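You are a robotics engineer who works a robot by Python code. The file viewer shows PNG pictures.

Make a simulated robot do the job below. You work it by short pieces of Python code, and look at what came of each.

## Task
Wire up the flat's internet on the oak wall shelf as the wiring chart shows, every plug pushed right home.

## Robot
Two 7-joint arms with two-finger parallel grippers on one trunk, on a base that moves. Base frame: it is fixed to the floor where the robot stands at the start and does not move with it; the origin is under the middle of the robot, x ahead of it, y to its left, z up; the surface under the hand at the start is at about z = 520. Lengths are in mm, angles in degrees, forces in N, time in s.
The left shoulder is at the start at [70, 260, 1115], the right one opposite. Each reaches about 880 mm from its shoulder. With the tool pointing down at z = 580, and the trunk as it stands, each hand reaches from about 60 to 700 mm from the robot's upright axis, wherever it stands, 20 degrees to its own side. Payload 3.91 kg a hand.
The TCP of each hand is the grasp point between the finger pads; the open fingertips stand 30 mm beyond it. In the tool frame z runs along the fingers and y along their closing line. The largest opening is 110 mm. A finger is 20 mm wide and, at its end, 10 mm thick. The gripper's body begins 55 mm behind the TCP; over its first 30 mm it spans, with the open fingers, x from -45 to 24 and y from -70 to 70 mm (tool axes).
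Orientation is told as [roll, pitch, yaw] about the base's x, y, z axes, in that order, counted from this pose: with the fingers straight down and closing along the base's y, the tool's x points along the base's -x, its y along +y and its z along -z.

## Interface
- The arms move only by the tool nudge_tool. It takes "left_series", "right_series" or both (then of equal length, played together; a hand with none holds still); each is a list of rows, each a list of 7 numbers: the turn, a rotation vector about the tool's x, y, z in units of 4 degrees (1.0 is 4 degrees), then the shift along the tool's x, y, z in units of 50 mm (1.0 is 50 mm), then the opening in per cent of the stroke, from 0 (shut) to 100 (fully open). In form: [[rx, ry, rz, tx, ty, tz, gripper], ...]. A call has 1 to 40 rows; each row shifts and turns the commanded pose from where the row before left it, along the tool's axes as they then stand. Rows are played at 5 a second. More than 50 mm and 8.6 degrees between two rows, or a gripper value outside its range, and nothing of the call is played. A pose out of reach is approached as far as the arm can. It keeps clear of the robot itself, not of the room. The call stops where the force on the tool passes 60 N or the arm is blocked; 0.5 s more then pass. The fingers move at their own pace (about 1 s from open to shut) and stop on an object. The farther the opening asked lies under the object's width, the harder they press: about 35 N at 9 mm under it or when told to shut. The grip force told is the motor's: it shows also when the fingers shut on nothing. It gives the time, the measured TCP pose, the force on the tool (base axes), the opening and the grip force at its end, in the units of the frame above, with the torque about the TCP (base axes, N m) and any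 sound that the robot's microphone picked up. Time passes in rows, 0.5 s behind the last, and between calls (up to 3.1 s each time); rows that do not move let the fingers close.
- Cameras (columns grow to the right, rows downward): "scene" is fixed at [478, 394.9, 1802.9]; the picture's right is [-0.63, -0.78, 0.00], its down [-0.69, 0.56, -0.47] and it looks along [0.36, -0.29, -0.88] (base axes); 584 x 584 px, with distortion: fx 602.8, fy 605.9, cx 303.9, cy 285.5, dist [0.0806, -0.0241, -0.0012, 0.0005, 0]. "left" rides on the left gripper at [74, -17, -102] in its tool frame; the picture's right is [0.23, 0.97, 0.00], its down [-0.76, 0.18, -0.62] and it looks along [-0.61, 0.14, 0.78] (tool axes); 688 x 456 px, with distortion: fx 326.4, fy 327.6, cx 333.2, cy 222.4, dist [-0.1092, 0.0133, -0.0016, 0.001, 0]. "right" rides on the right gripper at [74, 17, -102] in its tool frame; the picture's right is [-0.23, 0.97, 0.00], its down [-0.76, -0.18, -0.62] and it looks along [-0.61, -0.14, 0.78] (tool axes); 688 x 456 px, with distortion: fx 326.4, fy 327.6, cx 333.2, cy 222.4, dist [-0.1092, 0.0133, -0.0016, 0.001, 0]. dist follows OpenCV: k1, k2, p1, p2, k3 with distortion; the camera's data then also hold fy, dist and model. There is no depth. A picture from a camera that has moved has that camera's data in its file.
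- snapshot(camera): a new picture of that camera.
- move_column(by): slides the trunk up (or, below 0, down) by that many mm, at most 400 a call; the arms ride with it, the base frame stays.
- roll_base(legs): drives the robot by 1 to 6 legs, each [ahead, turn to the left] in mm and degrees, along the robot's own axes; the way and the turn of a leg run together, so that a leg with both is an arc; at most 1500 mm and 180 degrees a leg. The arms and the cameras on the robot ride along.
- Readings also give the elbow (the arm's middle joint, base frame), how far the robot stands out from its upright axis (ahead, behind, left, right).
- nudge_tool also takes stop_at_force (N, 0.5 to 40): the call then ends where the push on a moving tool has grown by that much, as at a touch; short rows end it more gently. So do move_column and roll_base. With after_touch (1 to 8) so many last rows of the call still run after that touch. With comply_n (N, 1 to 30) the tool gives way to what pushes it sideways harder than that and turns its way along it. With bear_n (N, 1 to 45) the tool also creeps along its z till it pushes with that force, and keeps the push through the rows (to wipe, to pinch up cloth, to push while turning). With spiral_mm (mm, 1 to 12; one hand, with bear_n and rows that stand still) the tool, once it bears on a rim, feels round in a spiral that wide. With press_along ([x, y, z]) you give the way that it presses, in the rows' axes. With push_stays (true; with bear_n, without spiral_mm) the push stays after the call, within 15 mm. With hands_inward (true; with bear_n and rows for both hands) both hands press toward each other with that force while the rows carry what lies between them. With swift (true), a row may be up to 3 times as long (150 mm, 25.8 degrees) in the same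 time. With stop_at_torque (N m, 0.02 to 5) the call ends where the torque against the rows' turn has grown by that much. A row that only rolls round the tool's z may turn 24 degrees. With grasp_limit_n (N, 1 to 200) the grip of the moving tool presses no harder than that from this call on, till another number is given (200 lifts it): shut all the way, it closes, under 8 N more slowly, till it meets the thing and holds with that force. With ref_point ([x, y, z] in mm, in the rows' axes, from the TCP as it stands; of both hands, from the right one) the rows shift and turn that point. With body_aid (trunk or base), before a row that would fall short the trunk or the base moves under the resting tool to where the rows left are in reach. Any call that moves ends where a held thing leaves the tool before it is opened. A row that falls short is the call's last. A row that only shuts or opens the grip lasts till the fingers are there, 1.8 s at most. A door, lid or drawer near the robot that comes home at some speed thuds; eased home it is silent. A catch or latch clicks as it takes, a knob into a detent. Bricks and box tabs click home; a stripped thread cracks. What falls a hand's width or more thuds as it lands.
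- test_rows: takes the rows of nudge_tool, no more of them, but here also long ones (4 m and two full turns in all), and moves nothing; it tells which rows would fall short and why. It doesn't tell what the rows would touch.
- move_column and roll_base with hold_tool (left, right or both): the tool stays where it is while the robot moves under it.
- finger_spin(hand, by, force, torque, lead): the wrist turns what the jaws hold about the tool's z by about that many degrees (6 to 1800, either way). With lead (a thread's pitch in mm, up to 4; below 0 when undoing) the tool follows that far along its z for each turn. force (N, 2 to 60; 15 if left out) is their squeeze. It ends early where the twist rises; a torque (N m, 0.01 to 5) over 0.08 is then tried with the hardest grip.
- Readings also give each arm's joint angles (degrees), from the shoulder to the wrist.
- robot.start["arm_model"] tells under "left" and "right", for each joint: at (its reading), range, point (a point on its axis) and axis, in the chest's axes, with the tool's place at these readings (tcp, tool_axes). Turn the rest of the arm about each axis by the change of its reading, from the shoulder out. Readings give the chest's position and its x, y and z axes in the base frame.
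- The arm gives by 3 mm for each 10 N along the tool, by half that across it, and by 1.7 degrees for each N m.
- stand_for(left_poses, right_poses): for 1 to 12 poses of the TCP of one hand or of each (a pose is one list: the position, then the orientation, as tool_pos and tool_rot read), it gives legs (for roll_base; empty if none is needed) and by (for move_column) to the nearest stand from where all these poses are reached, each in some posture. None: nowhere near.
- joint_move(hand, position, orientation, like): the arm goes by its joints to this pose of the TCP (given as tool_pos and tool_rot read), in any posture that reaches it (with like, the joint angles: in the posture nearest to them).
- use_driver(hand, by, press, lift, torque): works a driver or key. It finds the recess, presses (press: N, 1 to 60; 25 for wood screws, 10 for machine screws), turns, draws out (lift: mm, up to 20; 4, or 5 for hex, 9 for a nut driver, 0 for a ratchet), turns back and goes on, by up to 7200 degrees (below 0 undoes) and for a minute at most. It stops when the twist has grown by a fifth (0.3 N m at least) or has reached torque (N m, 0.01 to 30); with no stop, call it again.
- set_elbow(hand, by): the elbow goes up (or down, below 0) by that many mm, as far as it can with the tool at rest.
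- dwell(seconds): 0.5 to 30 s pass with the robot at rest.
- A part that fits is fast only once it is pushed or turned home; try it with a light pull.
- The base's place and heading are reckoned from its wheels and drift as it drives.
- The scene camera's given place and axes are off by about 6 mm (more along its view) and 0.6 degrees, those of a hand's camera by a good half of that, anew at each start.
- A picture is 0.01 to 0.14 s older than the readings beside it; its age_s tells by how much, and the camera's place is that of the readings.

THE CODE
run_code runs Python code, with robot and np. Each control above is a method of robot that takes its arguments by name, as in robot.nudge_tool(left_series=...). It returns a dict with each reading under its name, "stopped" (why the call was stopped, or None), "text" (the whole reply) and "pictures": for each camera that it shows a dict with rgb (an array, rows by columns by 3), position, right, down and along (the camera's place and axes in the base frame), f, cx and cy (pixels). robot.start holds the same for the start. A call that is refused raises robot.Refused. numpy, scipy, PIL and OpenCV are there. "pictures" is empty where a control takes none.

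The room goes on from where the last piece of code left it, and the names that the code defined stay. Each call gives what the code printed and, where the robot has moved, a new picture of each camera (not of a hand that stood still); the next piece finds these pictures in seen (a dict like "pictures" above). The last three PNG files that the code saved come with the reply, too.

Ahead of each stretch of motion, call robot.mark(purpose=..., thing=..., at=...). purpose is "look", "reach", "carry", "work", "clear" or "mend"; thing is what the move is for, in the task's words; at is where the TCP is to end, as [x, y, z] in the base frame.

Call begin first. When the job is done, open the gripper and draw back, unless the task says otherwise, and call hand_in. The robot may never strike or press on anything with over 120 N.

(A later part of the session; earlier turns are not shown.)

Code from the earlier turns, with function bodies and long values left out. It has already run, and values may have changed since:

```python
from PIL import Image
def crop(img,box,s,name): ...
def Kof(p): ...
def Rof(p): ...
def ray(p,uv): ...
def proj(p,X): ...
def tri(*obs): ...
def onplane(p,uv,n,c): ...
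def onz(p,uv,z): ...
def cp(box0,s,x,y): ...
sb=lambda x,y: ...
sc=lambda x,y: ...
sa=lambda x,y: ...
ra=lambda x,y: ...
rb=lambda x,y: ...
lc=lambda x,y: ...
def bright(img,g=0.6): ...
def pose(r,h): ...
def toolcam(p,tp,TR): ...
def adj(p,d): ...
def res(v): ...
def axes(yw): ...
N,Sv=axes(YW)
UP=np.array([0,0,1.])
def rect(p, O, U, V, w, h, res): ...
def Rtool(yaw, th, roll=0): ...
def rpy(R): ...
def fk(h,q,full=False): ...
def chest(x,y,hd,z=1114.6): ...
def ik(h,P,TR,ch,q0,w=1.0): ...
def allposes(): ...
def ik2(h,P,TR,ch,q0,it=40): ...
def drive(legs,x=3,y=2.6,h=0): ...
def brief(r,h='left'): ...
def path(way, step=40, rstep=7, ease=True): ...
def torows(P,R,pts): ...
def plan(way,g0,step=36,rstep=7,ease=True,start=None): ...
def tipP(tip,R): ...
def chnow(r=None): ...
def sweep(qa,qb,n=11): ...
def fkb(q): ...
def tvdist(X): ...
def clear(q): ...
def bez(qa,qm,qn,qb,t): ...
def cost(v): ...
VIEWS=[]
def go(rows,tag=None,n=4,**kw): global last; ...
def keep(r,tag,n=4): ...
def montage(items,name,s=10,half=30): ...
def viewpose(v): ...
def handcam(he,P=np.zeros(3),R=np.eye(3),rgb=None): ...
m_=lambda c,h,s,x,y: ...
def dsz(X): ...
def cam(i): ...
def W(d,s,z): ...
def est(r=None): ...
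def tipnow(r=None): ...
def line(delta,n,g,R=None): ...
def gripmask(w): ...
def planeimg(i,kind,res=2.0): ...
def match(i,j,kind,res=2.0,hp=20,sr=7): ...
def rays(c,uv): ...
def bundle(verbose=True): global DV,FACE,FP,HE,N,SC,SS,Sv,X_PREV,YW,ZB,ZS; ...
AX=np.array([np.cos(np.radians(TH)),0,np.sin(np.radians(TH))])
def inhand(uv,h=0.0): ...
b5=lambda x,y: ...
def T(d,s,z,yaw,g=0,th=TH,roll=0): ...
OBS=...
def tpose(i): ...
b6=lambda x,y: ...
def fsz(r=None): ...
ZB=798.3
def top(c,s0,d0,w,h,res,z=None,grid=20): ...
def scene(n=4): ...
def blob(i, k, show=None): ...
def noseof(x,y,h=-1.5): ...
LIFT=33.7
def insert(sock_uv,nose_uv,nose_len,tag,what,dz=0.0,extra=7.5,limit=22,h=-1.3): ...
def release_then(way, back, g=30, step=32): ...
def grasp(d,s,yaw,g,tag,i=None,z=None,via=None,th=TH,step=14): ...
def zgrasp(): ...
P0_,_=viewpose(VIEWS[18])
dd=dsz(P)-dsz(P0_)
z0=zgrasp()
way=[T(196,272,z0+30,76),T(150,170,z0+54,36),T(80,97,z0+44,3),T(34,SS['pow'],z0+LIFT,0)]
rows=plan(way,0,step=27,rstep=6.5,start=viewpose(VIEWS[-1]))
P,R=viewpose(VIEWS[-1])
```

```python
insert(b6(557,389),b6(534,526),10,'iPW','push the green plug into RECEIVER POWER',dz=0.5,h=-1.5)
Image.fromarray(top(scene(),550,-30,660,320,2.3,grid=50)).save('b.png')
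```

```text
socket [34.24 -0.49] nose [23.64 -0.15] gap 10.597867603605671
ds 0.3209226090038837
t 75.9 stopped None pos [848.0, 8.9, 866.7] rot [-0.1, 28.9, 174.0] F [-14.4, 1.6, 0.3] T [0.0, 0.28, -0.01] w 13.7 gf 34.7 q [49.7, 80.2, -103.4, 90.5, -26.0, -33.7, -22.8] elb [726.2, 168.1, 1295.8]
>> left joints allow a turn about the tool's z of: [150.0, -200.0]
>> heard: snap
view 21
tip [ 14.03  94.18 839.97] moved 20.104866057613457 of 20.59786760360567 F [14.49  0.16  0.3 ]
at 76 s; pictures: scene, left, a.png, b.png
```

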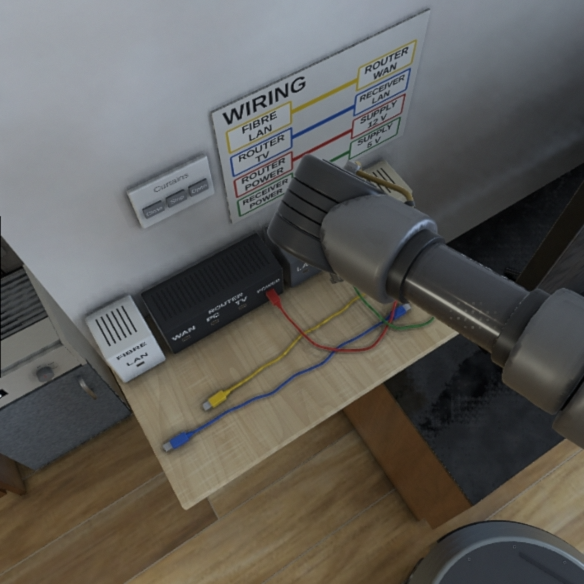

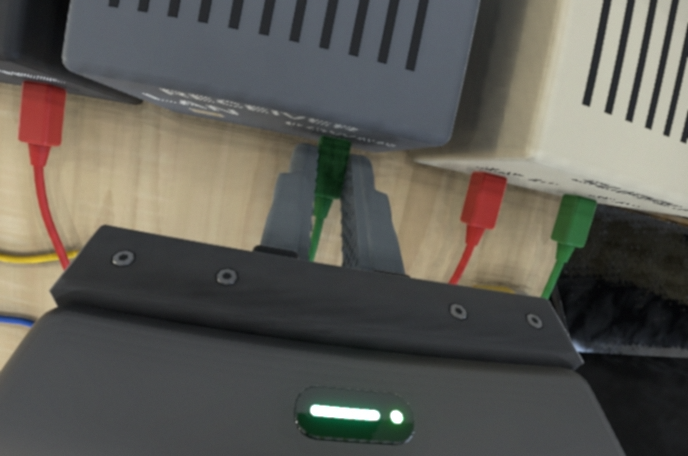

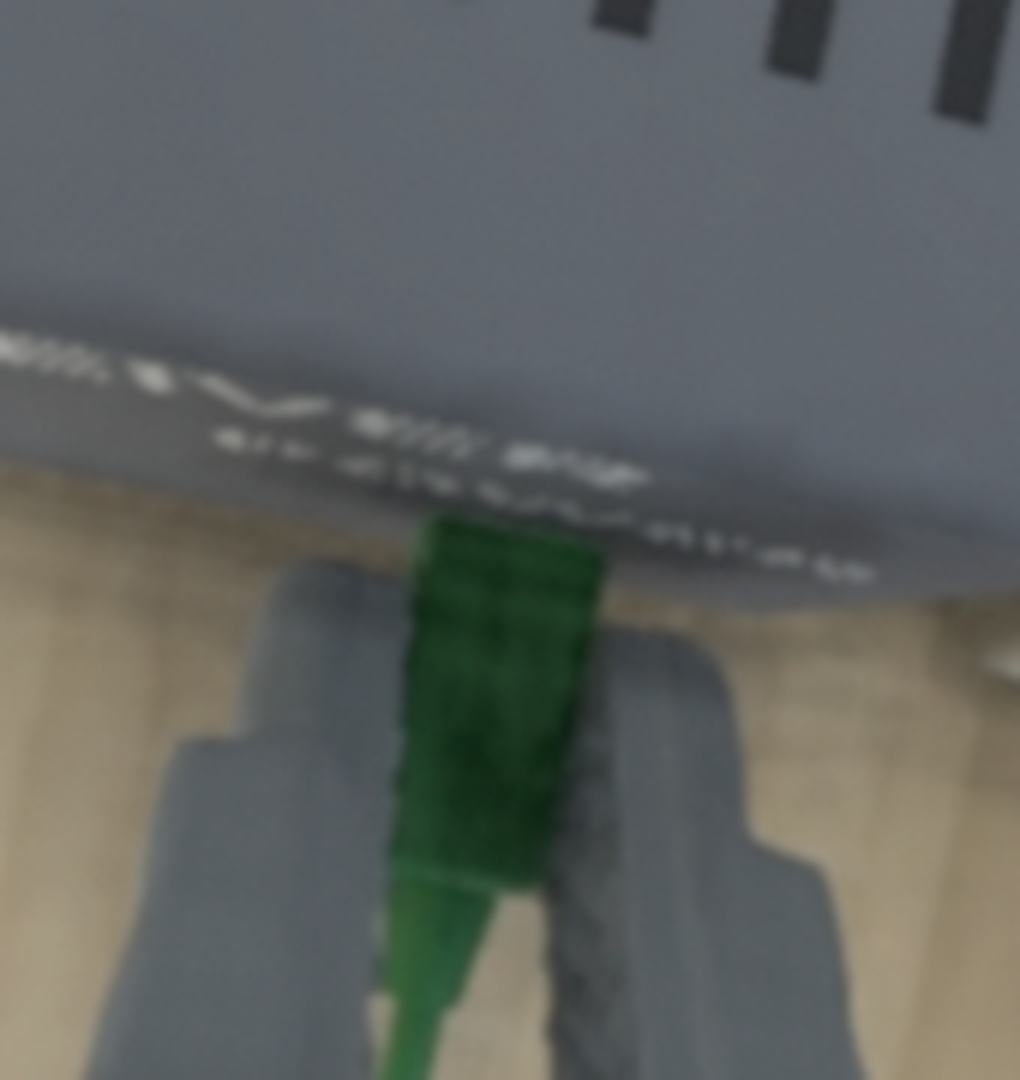

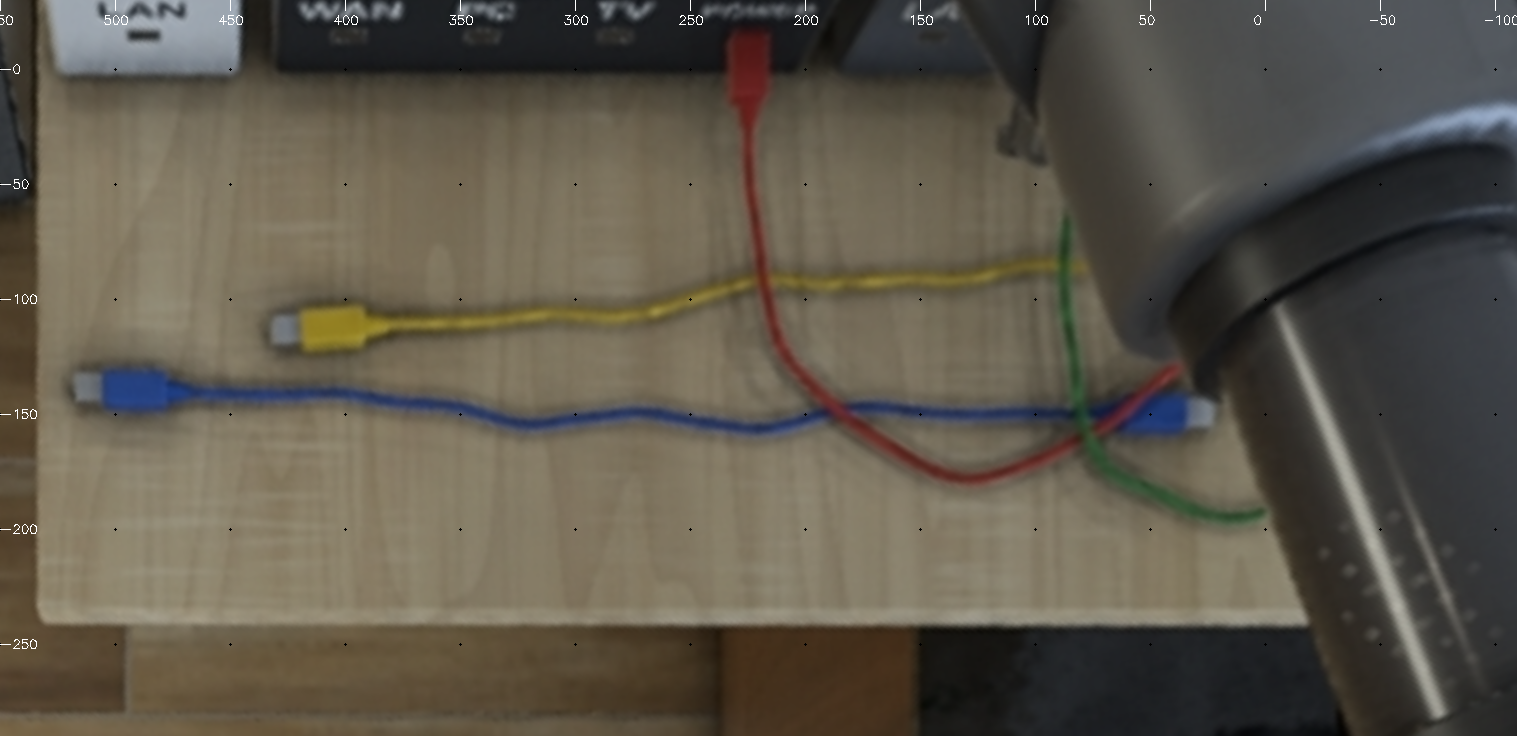

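```python
robot.mark(purpose='clear',thing='green plug in RECEIVER POWER',at=[float(v) for v in T(30,95,868,0)[0]])
way=[T(30,95,868,2,32),T(85,220,888,32,32),T(130,390,872,74,32),T(139,478,836,91,32)]
rows=release_then(way,7.8,step=40); print(len(rows),robot.test_rows(left_series=rows)['text'])
robot.mark(purpose='reach',thing='left plug of the blue cable',at=[float(v) for v in T(139.5,491,806,91)[0]])
r=go(rows,'aBL'); i=len(VIEWS)-1; P,R=viewpose(VIEWS[-1]); print(dsz(P+30*R[:,2]),fsz())
for j in (3,4):
    for k in 'PF': match(j,i,k)
bundle(1); print(DV[i]); P,R=tpose(i); print(dsz(P+30*R[:,2]))
Image.fromarray(top(cam(i),530,108,80,65,14,z=ZB+12.5,grid=10)).save('a.png')
```

```text
18 every row is in reach
t 80.2 stopped None pos [772.7, 387.3, 860.5] rot [-0.1, 30.1, -94.6] F [-0.4, -0.3, 0.6] T [0.0, 0.0, -0.01] w 31.9 gf 0.1 q [26.7, 88.1, -118.2, 80.4, -25.9, -4.9, 65.1] elb [709.8, 228.6, 1317.2]
>> left joints allow a turn about the tool's z of: [230.0, -100.0]
view 22
[141.71 478.08 834.89] [ 0.37 -0.34  0.6 ]
3 22 P 20 [0.75 0.55]
3 22 F 18 [0.71 0.09]
4 22 P 8 [0.77 0.54]
4 22 F 8 [0.72 0.11]
cost 284.7405966149498 n 584
he [-0.19  1.86 -3.24  0.02 -0.19 -0.02] [0.21 0.17 0.52 0.05 0.05 0.06]
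yw,face,zs,zb,hw,tz [ -5.72 871.9  837.39 797.45   9.68  29.7 ] [0.05 0.35 0.69 0.73 0.11 0.44]
{'fib': 486.1, 'wan': 400.0, 'pc': 344.2, 'tv': 288.2, 'rpow': 232.1, 'lan': 154.0, 'pow': 93.9, 'v12': 11.9, 'v5': -48.2}
[ 0.31  0.53 -0.21  0.02 -0.02  0.  ]
[141.38 478.52 834.69]
at 80 s; pictures: scene, left, a.png
```

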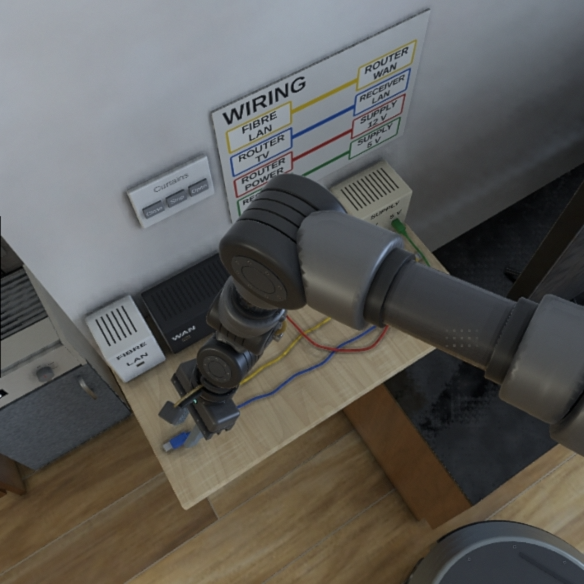

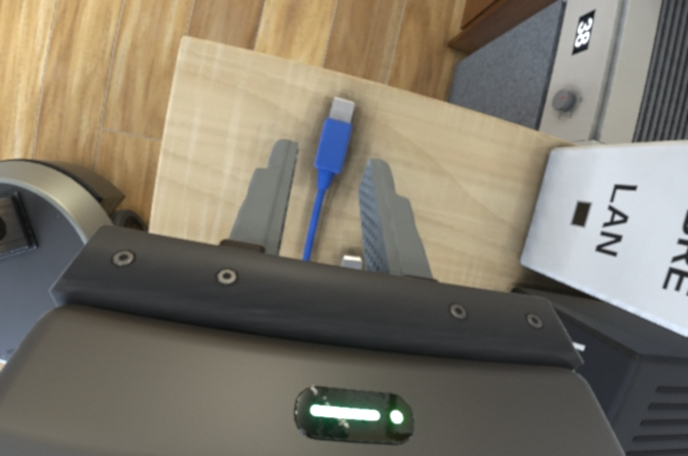

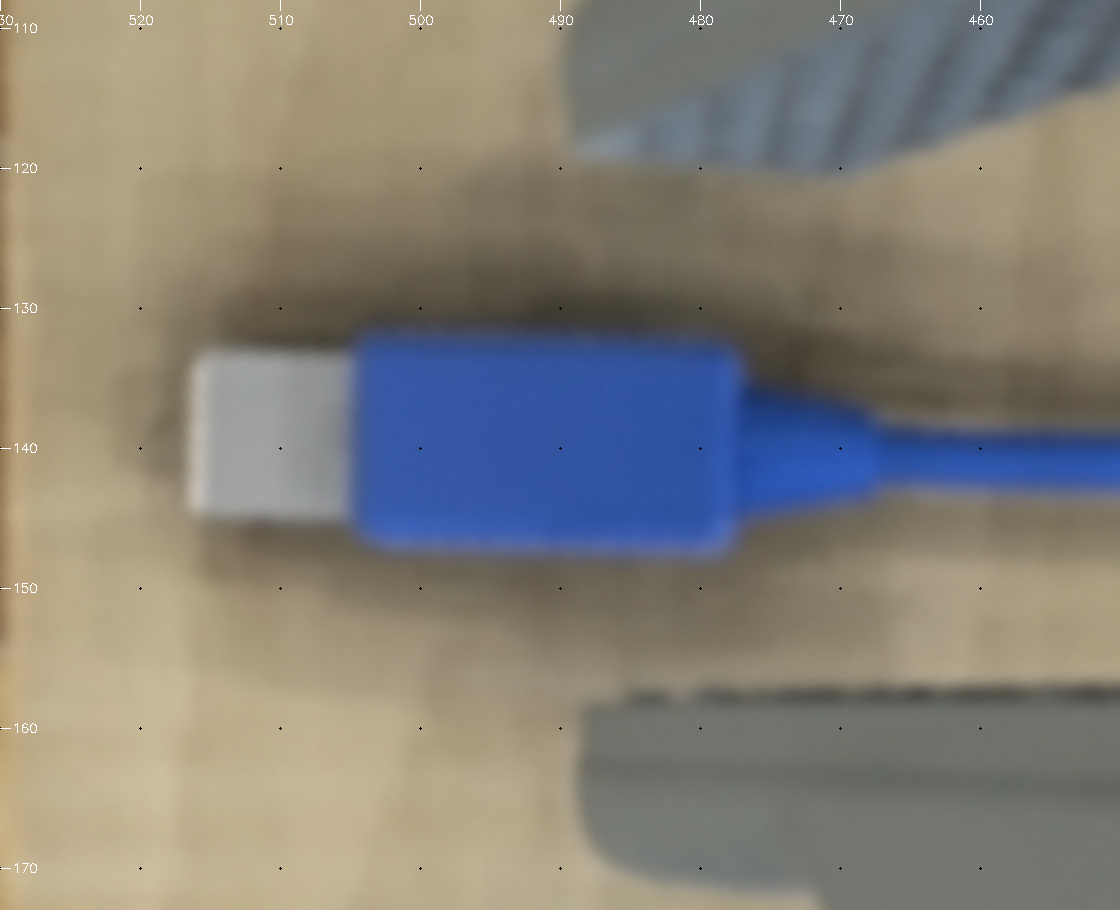

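```python
grasp(139.7,490.8,88.6,32,'hBL')
z0=zgrasp(); print(z0)
way=[T(137,530,z0+24,88),T(136,596,z0+38,80),T(150,550,z0+62,42),T(150,420,z0+66,10),T(118,300,z0+52,0)]
rows=plan(way,0,step=28,rstep=6.5,start=viewpose(VIEWS[-1])); print(len(rows),robot.test_rows(left_series=rows)['text'])
```

```text
t 82.0 stopped None pos [775.7, 398.9, 833.6] rot [0.0, 30.2, -97.2] F [0.3, -0.6, 0.5] T [0.01, -0.01, -0.01] w 13.9 gf 35.4 q [22.4, 82.9, -120.2, 74.5, -20.0, -3.6, 65.6] elb [709.2, 217.9, 1285.9]
>> left joints allow a turn about the tool's z of: [240.0, -110.0]
view 23
[139.26 489.8  806.91] [-0.36 -0.57  0.5 ] axis [0.12 0.99 0.  ]
806.4529943570242
22 every row is in reach
at 82 s; pictures: scene, left, a.png
```

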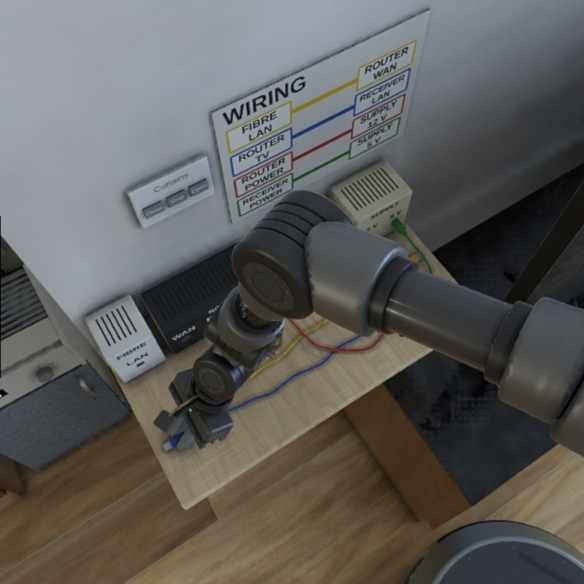

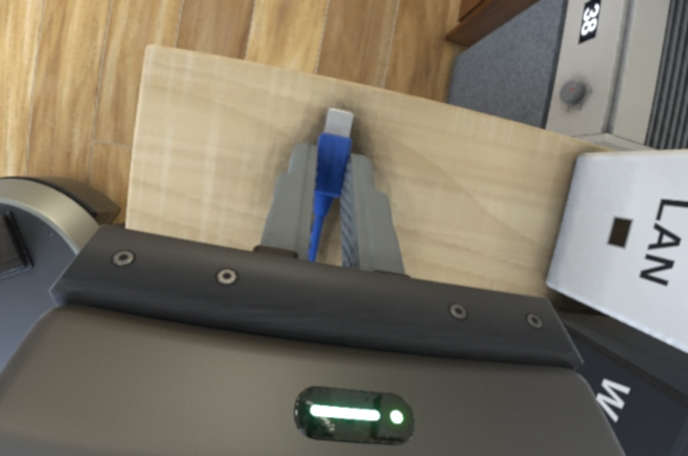

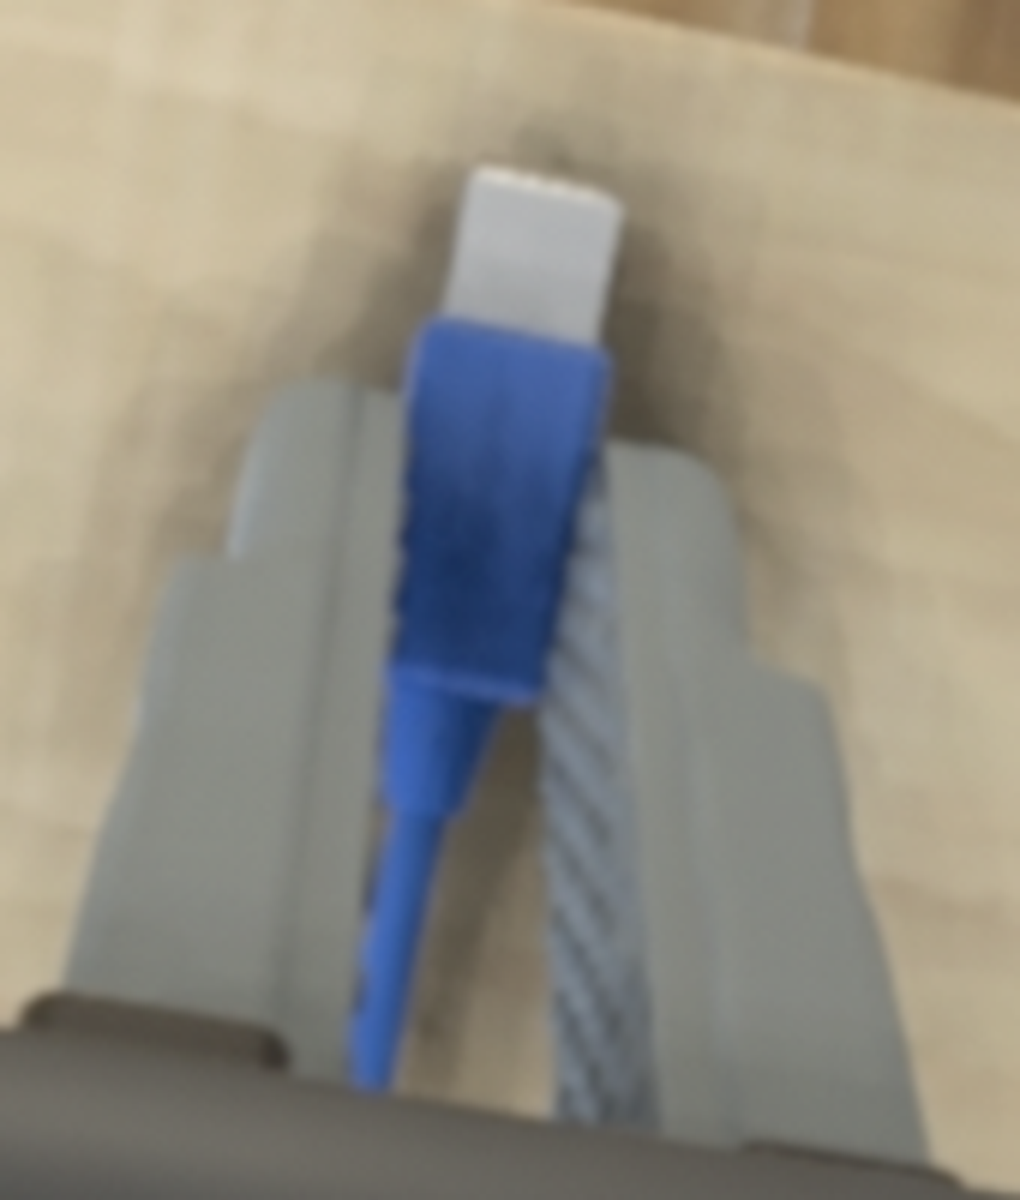

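```python
way=[T(136,530,z0+24,88),T(128,594,z0+38,80),T(108,550,z0+58,42),T(96,420,z0+62,10),T(80,294,z0+46,0)]
rows=plan(way,0,step=28,rstep=6.5,start=viewpose(VIEWS[-1])); print(len(rows),robot.test_rows(left_series=rows)['text'])
robot.mark(purpose='carry',thing='blue plug to ROUTER TV, drawing the cable free on the way',at=[float(v) for v in T(36,SS['tv'],z0+LIFT,0)[0]])
r=go(rows,'mTV'); P,R=viewpose(VIEWS[-1]); print(dsz(P+30*R[:,2]),R@AX)
Image.fromarray(top(cam(len(VIEWS)-1),400,-10,400,260,3.5,z=ZB+8)).save('a.png')
Image.fromarray(top(scene(),550,-30,660,320,2.3,grid=50)).save('b.png')
```

```text
22 every row is in reach
t 87.0 stopped None pos [802.8, 215.0, 879.9] rot [0.2, 30.2, 174.7] F [-0.1, -0.7, -0.5] T [-0.02, -0.02, 0.02] w 13.9 gf 34.7 q [16.5, 93.4, -108.1, 100.5, 17.8, -33.3, -33.2] elb [708.3, 239.1, 1355.4]
>> left joints allow a turn about the tool's z of: [140.0, -200.0]
view 24
[ 78.96 294.43 853.68] [ 1.   -0.09  0.  ]
at 87 s; pictures: scene, left, a.png, b.png
```

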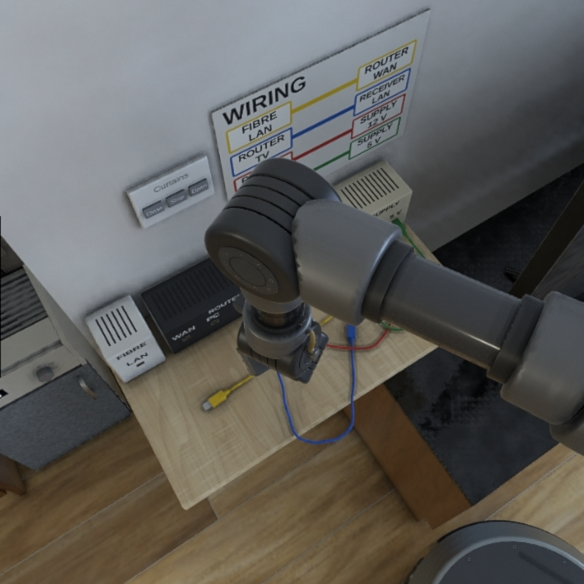

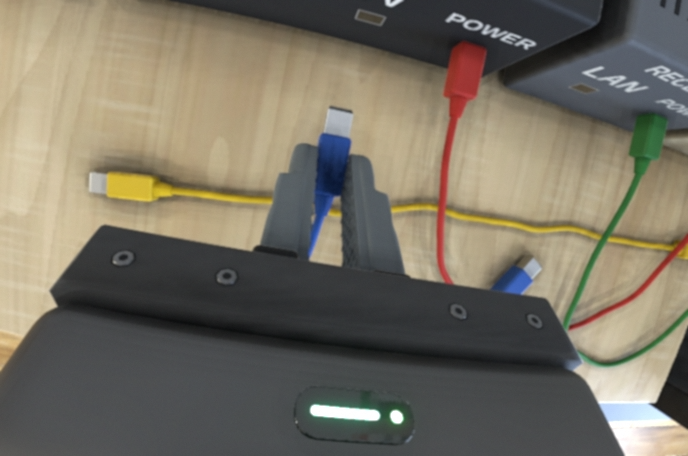

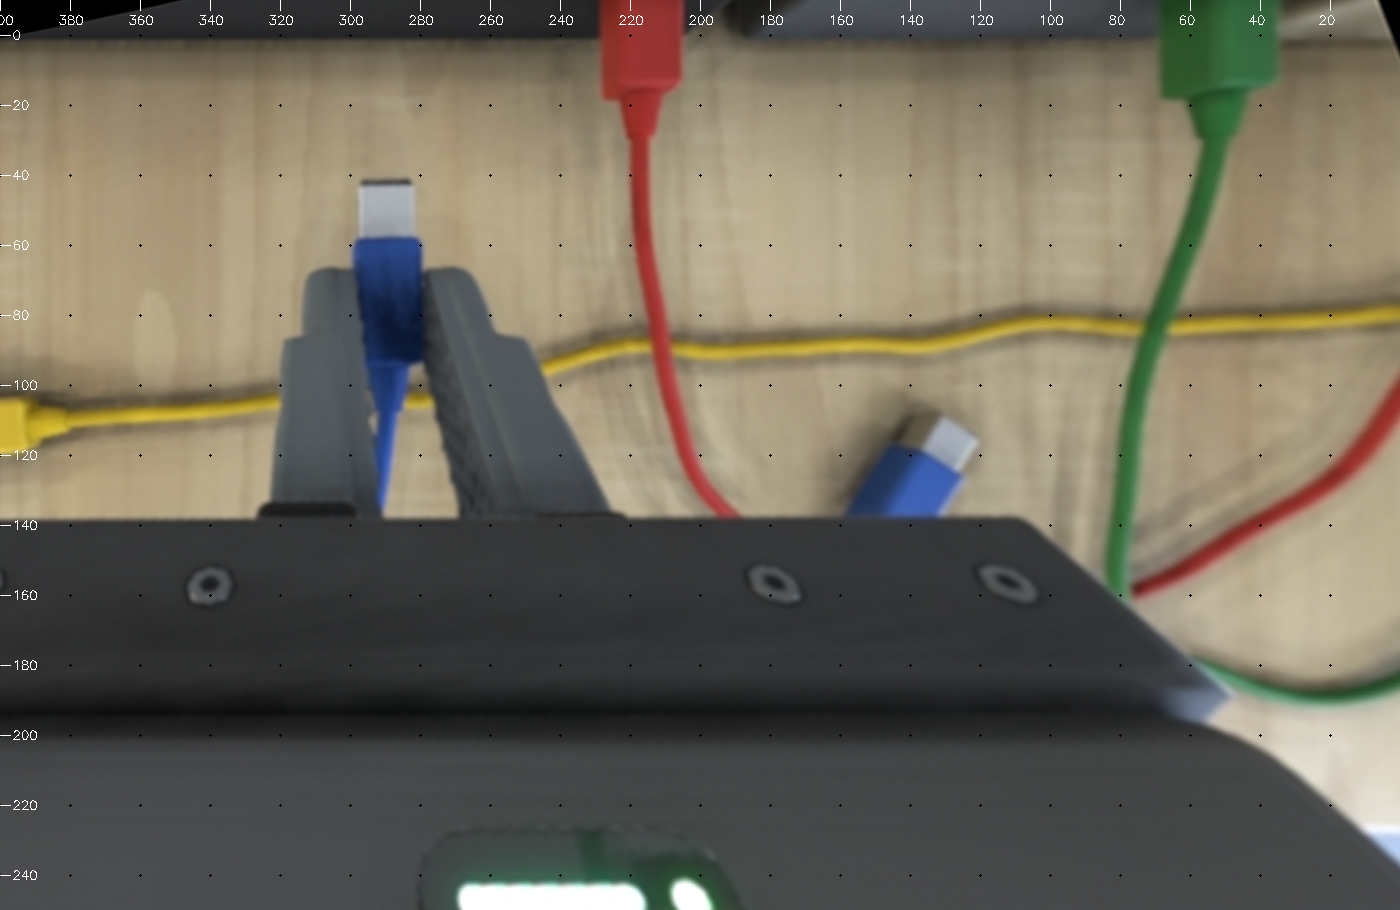

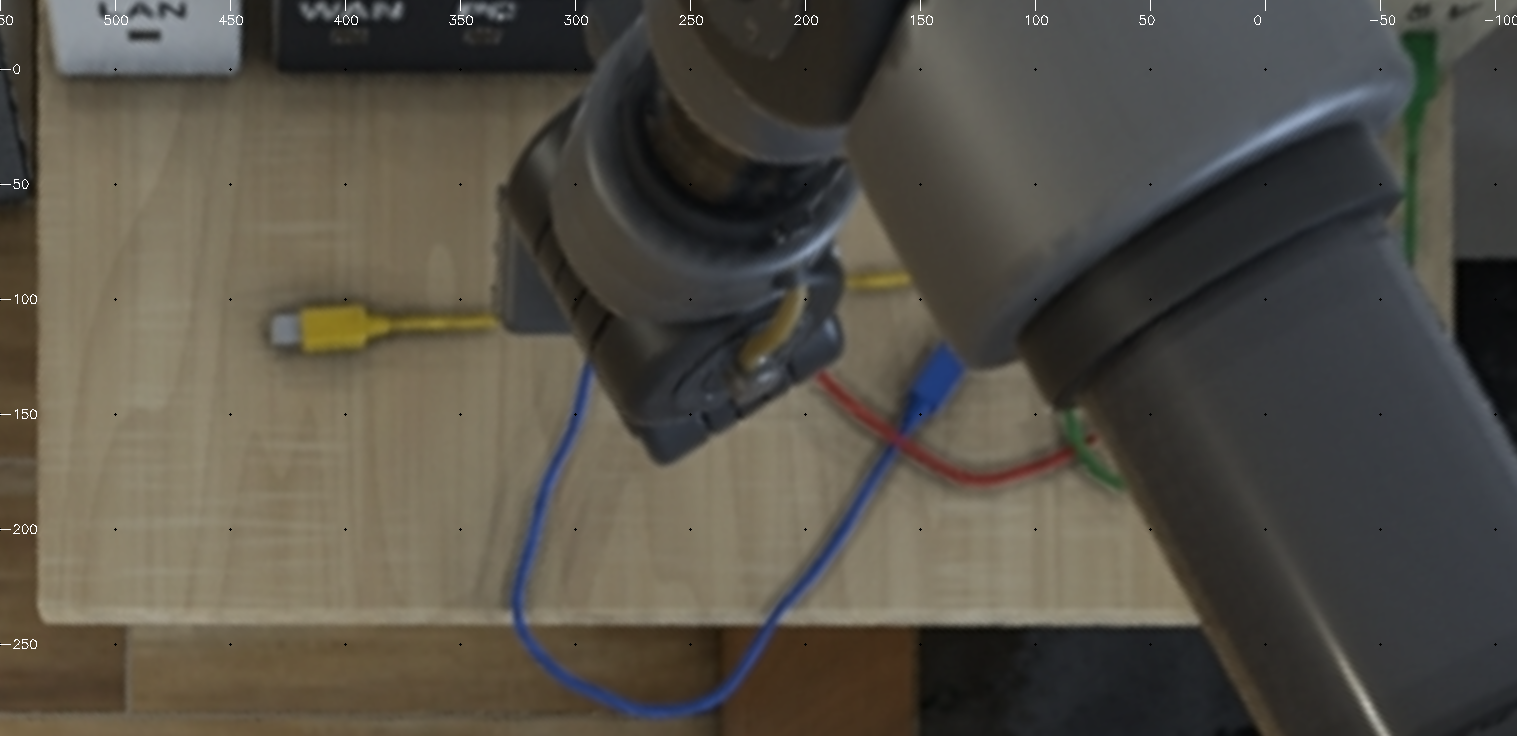

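```python
i=24
for j in (2,6,18):
    for k in 'PF': match(j,i,k)
OBS.append((i,'tv',blob(i,'tv'),.4)); OBS.append((i,'lan',blob(i,'lan'),.5))
for k in 'PF': match(22,23,k)
bundle(1); P,R=tpose(23); z0=(P+30*R[:,2])[2]; print('grasp z',z0,DV[24])
way=[T(36.5,SS['tv'],z0+LIFT,0)]
rows=plan(way,0,step=18,start=tpose(i))
r=go(rows,'pTV'); P,R=viewpose(VIEWS[-1]); print(dsz(P+30*R[:,2]),R@AX,R[:,1])
crop(bright(VIEWS[-1]['pic']['rgb'],0.8),(250,30,420,230),6,'a.png')
```

```text
2 24 P 9 [ 0.11 -0.26]
6 24 P 58 [ 0.28 -0.38]
6 24 F 20 [-0.62 -0.82]
18 24 P 34 [ 0.1  -0.22]
18 24 F 7 [-0.11 -0.42]
24 tv [-0.15  0.26] area 177
24 lan [1.   1.65] area 154
22 23 P 43 [0.54 0.54]
22 23 F 14 [0.7  0.25]
cost 336.5027493263483 n 958
he [-0.23  1.94 -3.3   0.04 -0.17  0.  ] [0.21 0.16 0.51 0.04 0.05 0.05]
yw,face,zs,zb,hw,tz [ -5.71 871.92 837.44 797.43   9.68  29.68] [0.05 0.34 0.66 0.7  0.1  0.43]
{'fib': 485.9, 'wan': 399.9, 'pc': 344.2, 'tv': 288.1, 'rpow': 232.0, 'lan': 153.9, 'pow': 93.9, 'v12': 11.8, 'v5': -48.2}
grasp z 806.7009530358014 [-0.18 -0.01 -0.01  0.08  0.03 -0.03]
t 88.3 stopped None pos [844.2, 204.1, 865.9] rot [0.2, 30.1, 174.2] F [-0.5, -1.1, 0.6] T [0.02, 0.0, 0.0] w 13.9 gf 35.2 q [18.3, 91.1, -105.1, 91.6, 11.8, -27.0, -30.6] elb [712.0, 238.2, 1338.8]
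>> left joints allow a turn about the tool's z of: [140.0, -200.0]
view 25
[ 37.06 287.51 840.08] [ 0.99 -0.1   0.  ] [-0.1  -0.99  0.  ]
at 88 s; pictures: scene, left, a.png
```

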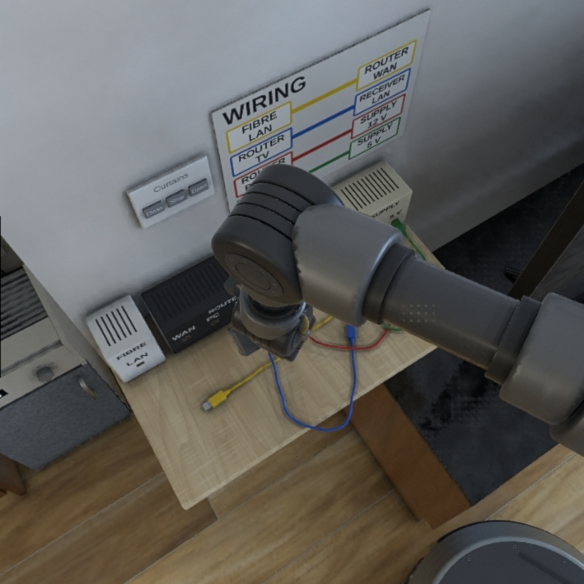

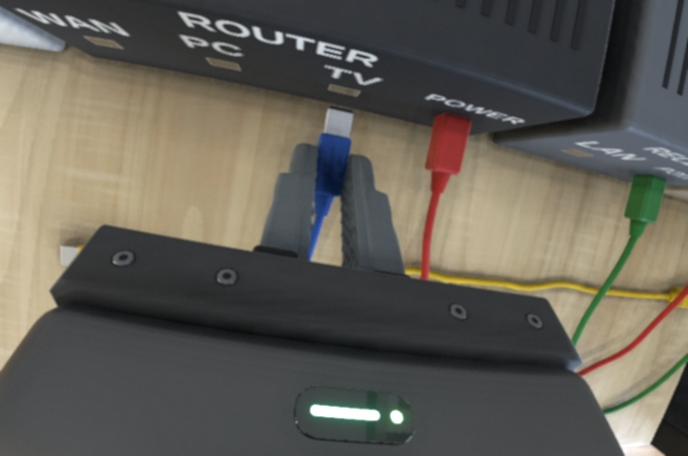

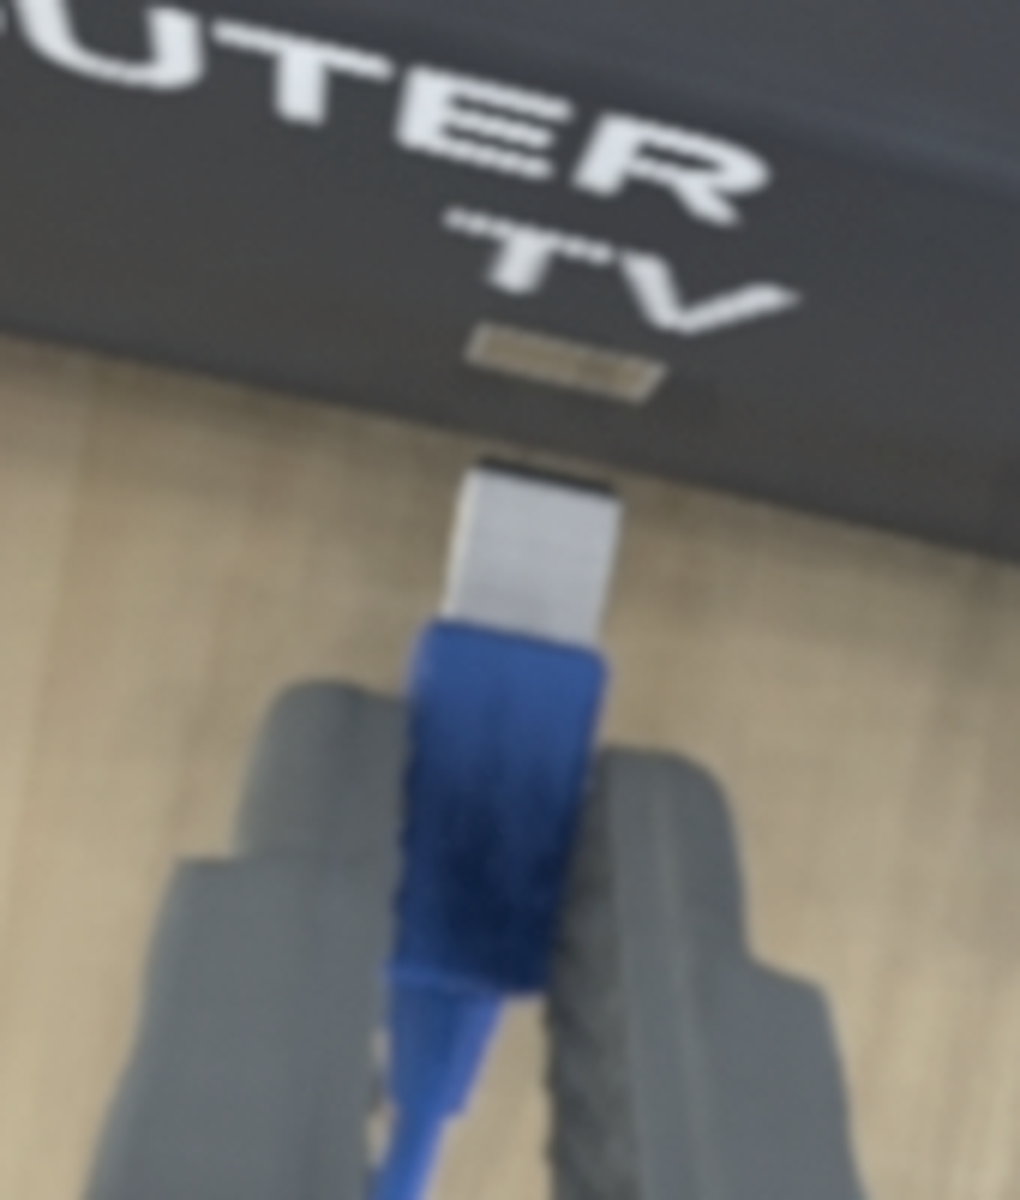

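```python
def insert(sock_uv,nose_uv,nose_len,tag,what,dz=0.0,extra=7.5,limit=22,h=-1.3,hn=0):
    sk=inhand(sock_uv,h); no=inhand(nose_uv,h+hn); R=viewpose(VIEWS[-1])[1]
    gap=sk[0]-no[0]; print('socket',sk,'nose',no,'gap',gap)
    side=R@np.array([0,sk[1]-no[1],0])+(R@AX)*gap; ds=side@Sv; print('ds',ds)
    P=viewpose(VIEWS[-1])[0]
    robot.mark(purpose='work',thing=what,at=[float(v) for v in P+N*(gap+nose_len)+Sv*ds+UP*dz])
    n=int(np.ceil((4+nose_len+extra)/2))
    rows=line(N*(gap-4)*0.6+Sv*ds+UP*dz,1,0,R)+line(N*(gap-4)*0.4,1,0,R)+line(N*(4+nose_len+extra),n,0,R)
    r=go(rows,tag,stop_at_force=limit); P2,R2=viewpose(VIEWS[-1]); print('tip',dsz(P2+30*R2[:,2]),'moved',(P2+30*R2[:,2]-P-30*R[:,2])@N,'of',gap+nose_len,'F',fsz())
    crop(bright(VIEWS[-1]['pic']['rgb'],0.8),(250,50,420,230),6,'a.png')
print('front',inhand(b6(518,632),4),'nose top',inhand(b6(548,472),1.5))
insert(b6(565,364),b6(548,472),12.5,'iTV','push the blue plug into ROUTER TV',dz=0.0,h=-2.3,hn=3.5)
```

```text
front [14.75 -0.28] nose top [27.3  -0.18]
socket [36.44 -0.17] nose [27.36 -0.15] gap 9.0842754880988
ds -0.021557049321100374
t 91.5 stopped None pos [867.1, 202.4, 866.8] rot [0.2, 29.3, 174.0] F [-12.6, 0.9, 1.1] T [-0.01, 0.23, -0.05] w 13.9 gf 34.7 q [19.2, 90.6, -103.5, 86.5, 8.4, -21.7, -29.6] elb [711.0, 232.6, 1334.5]
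>> left joints allow a turn about the tool's z of: [140.0, -200.0]
>> heard: snap
view 26
tip [ 14.17 288.26 840.72] moved 22.886238596217247 of 21.5842754880988 F [12.63 -0.36  1.1 ]
at 92 s; pictures: scene, left, a.png
```

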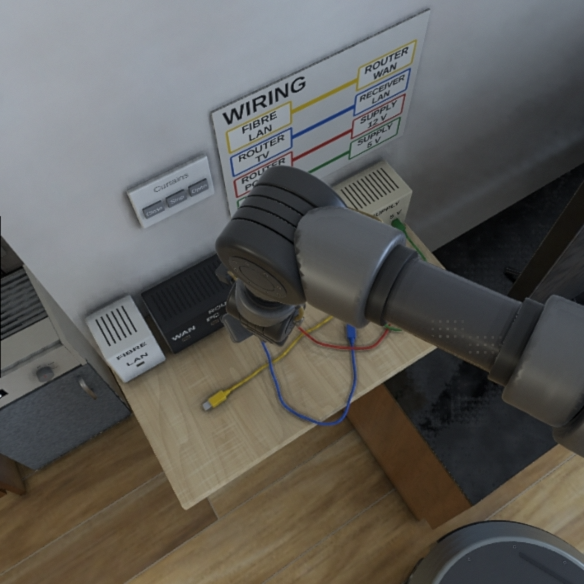

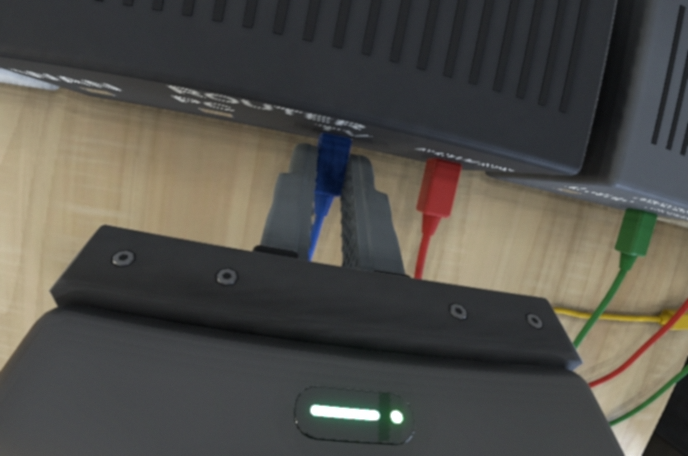

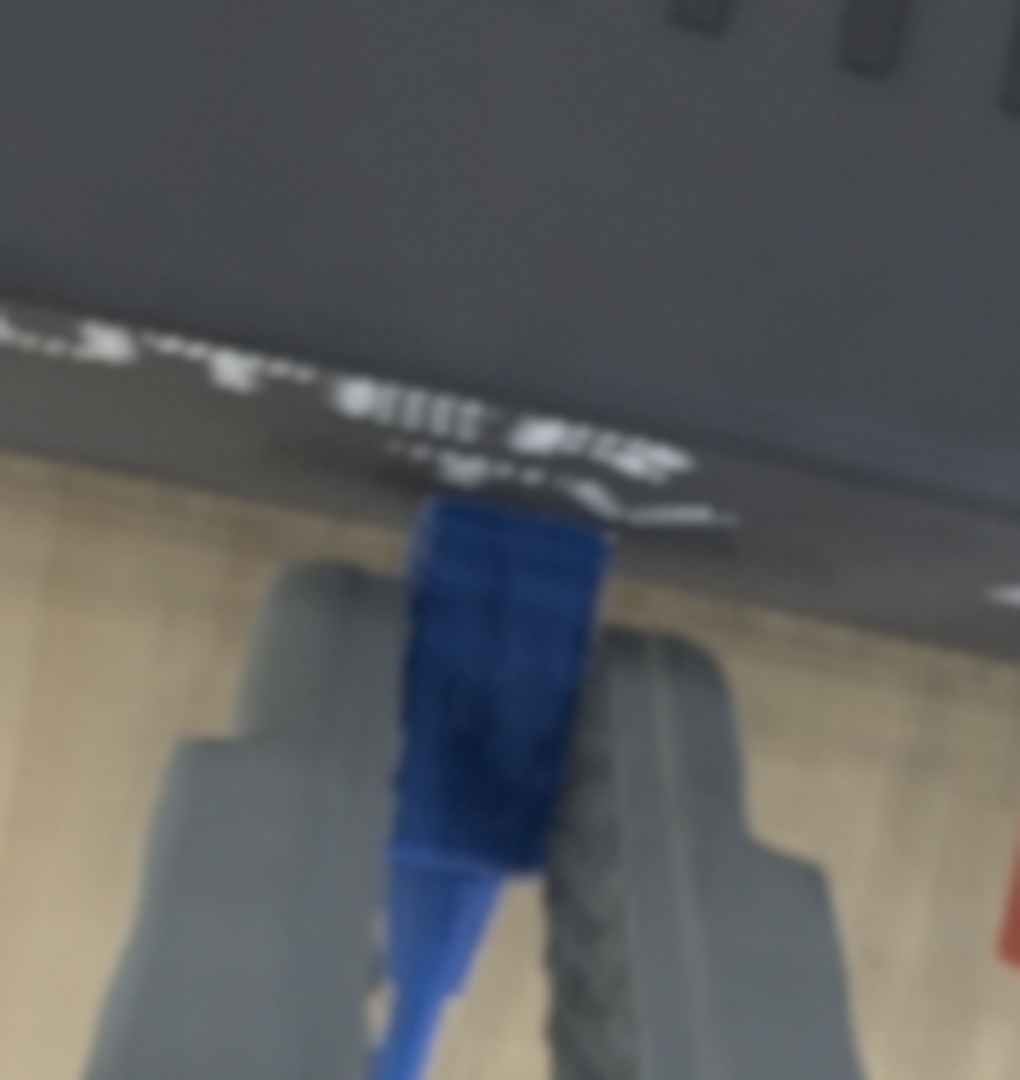

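```python
robot.mark(purpose='clear',thing='blue plug in ROUTER TV',at=[float(v) for v in T(30,288,868,0)[0]])
way=[T(30,288,868,-1,32),T(90,215,876,-17,32),T(143,149,838,-33,32)]
rows=release_then(way,6.8,step=30); print(len(rows),robot.test_rows(left_series=rows)['text'])
robot.mark(purpose='reach',thing='right plug of the blue cable',at=[float(v) for v in T(134,143,806,-33)[0]])
r=go(rows,'aBR2'); i=len(VIEWS)-1; P,R=viewpose(VIEWS[-1]); print(dsz(P+30*R[:,2]),fsz())
for j in (6,24):
    for k in 'P': match(j,i,k)
bundle(1); print(DV.get(i)); P,R=tpose(i); print(dsz(P+30*R[:,2]))
Image.fromarray(top(cam(i),190,95,95,95,12,z=ZB+12,grid=10)).save('a.png')
```

```text
12 every row is in reach
t 94.7 stopped None pos [727.3, 85.3, 862.1] rot [-0.1, 29.8, 141.3] F [0.2, 0.3, 0.2] T [-0.01, 0.0, 0.01] w 31.4 gf 0.0 q [16.0, 87.6, -101.0, 109.6, 25.1, -35.0, -71.9] elb [712.4, 228.7, 1316.5]
>> left joints allow a turn about the tool's z of: [100.0, -240.0]
view 27
[143.61 149.33 835.89] [-0.17  0.32  0.2 ]
6 27 P 2 [0.23 0.27]
24 27 P 1 [-0.39  0.17]
cost 338.05068406460646 n 964
he [-0.22  1.98 -3.27  0.04 -0.17  0.02] [0.21 0.16 0.5  0.04 0.05 0.05]
yw,face,zs,zb,hw,tz [ -5.72 871.93 837.34 797.32   9.68  29.71] [0.05 0.34 0.64 0.68 0.1  0.41]
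{'fib': 486.0, 'wan': 400.0, 'pc': 344.3, 'tv': 288.2, 'rpow': 232.1, 'lan': 154.0, 'pow': 93.9, 'v12': 11.9, 'v5': -48.2}
[-0.08 -0.22  0.47  0.03 -0.02 -0.02]
[143.69 149.16 836.36]
at 95 s; pictures: scene, left, a.png
```

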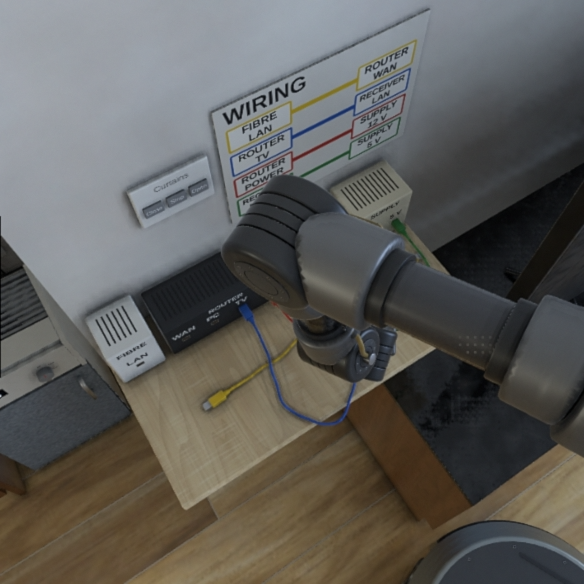

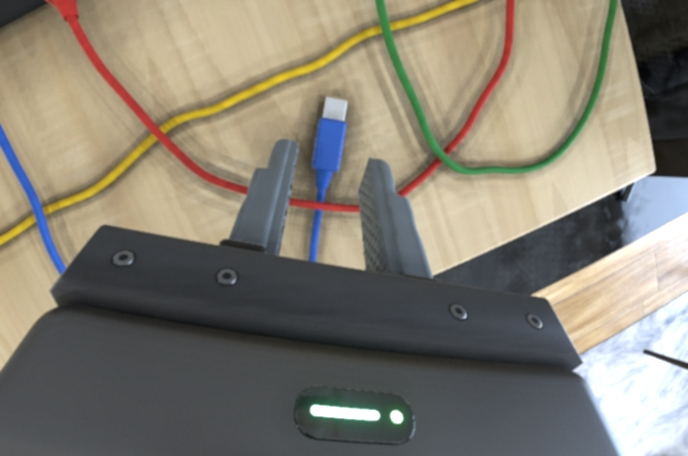

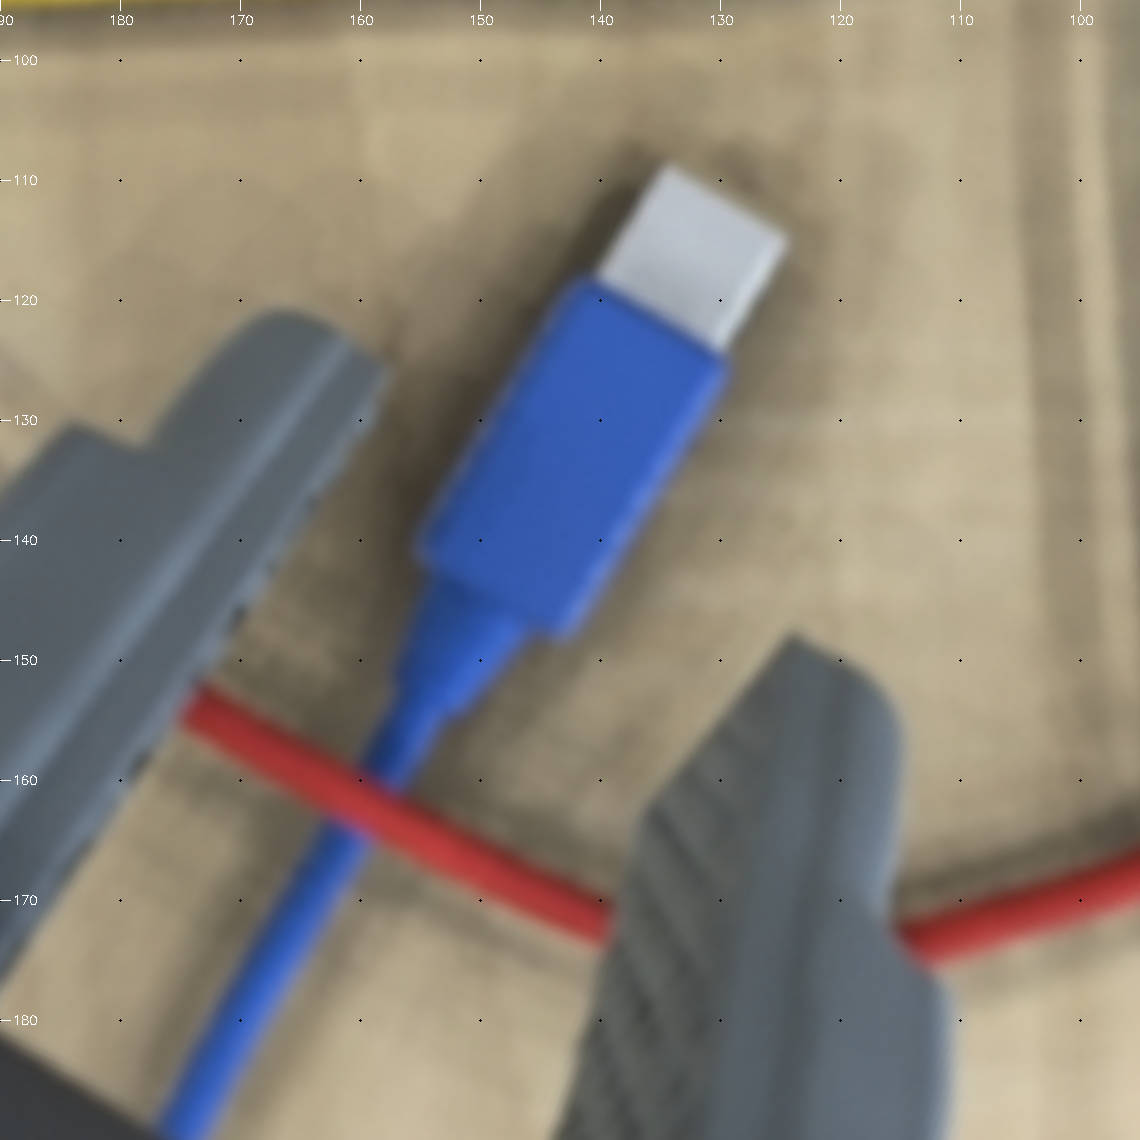

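```python
grasp(133.3,142.3,-30.7,30,'hBR')
i=len(VIEWS)-1
for j in (24,27): match(j,i,'P')
bundle(0); P,R=tpose(i); z0=(P+30*R[:,2])[2]; print(z0,zgrasp())
```

```text
t 96.5 stopped None pos [736.5, 76.2, 831.6] rot [0.0, 30.3, 143.7] F [-0.3, 0.3, -0.9] T [0.03, 0.01, 0.0] w 13.8 gf 34.5 q [16.2, 83.0, -100.0, 103.5, 23.2, -35.2, -68.0] elb [710.5, 215.1, 1285.9]
>> left joints allow a turn about the tool's z of: [100.0, -240.0]
view 28
[133.04 142.07 805.33] [ 0.33  0.27 -0.9 ] axis [ 0.81 -0.59  0.  ]
24 28 P 1 [-1.32 -1.28]
27 28 P 6 [-0.77  0.35]
805.7685556624483 805.6627056802117
at 97 s; pictures: scene, left, a.png
```

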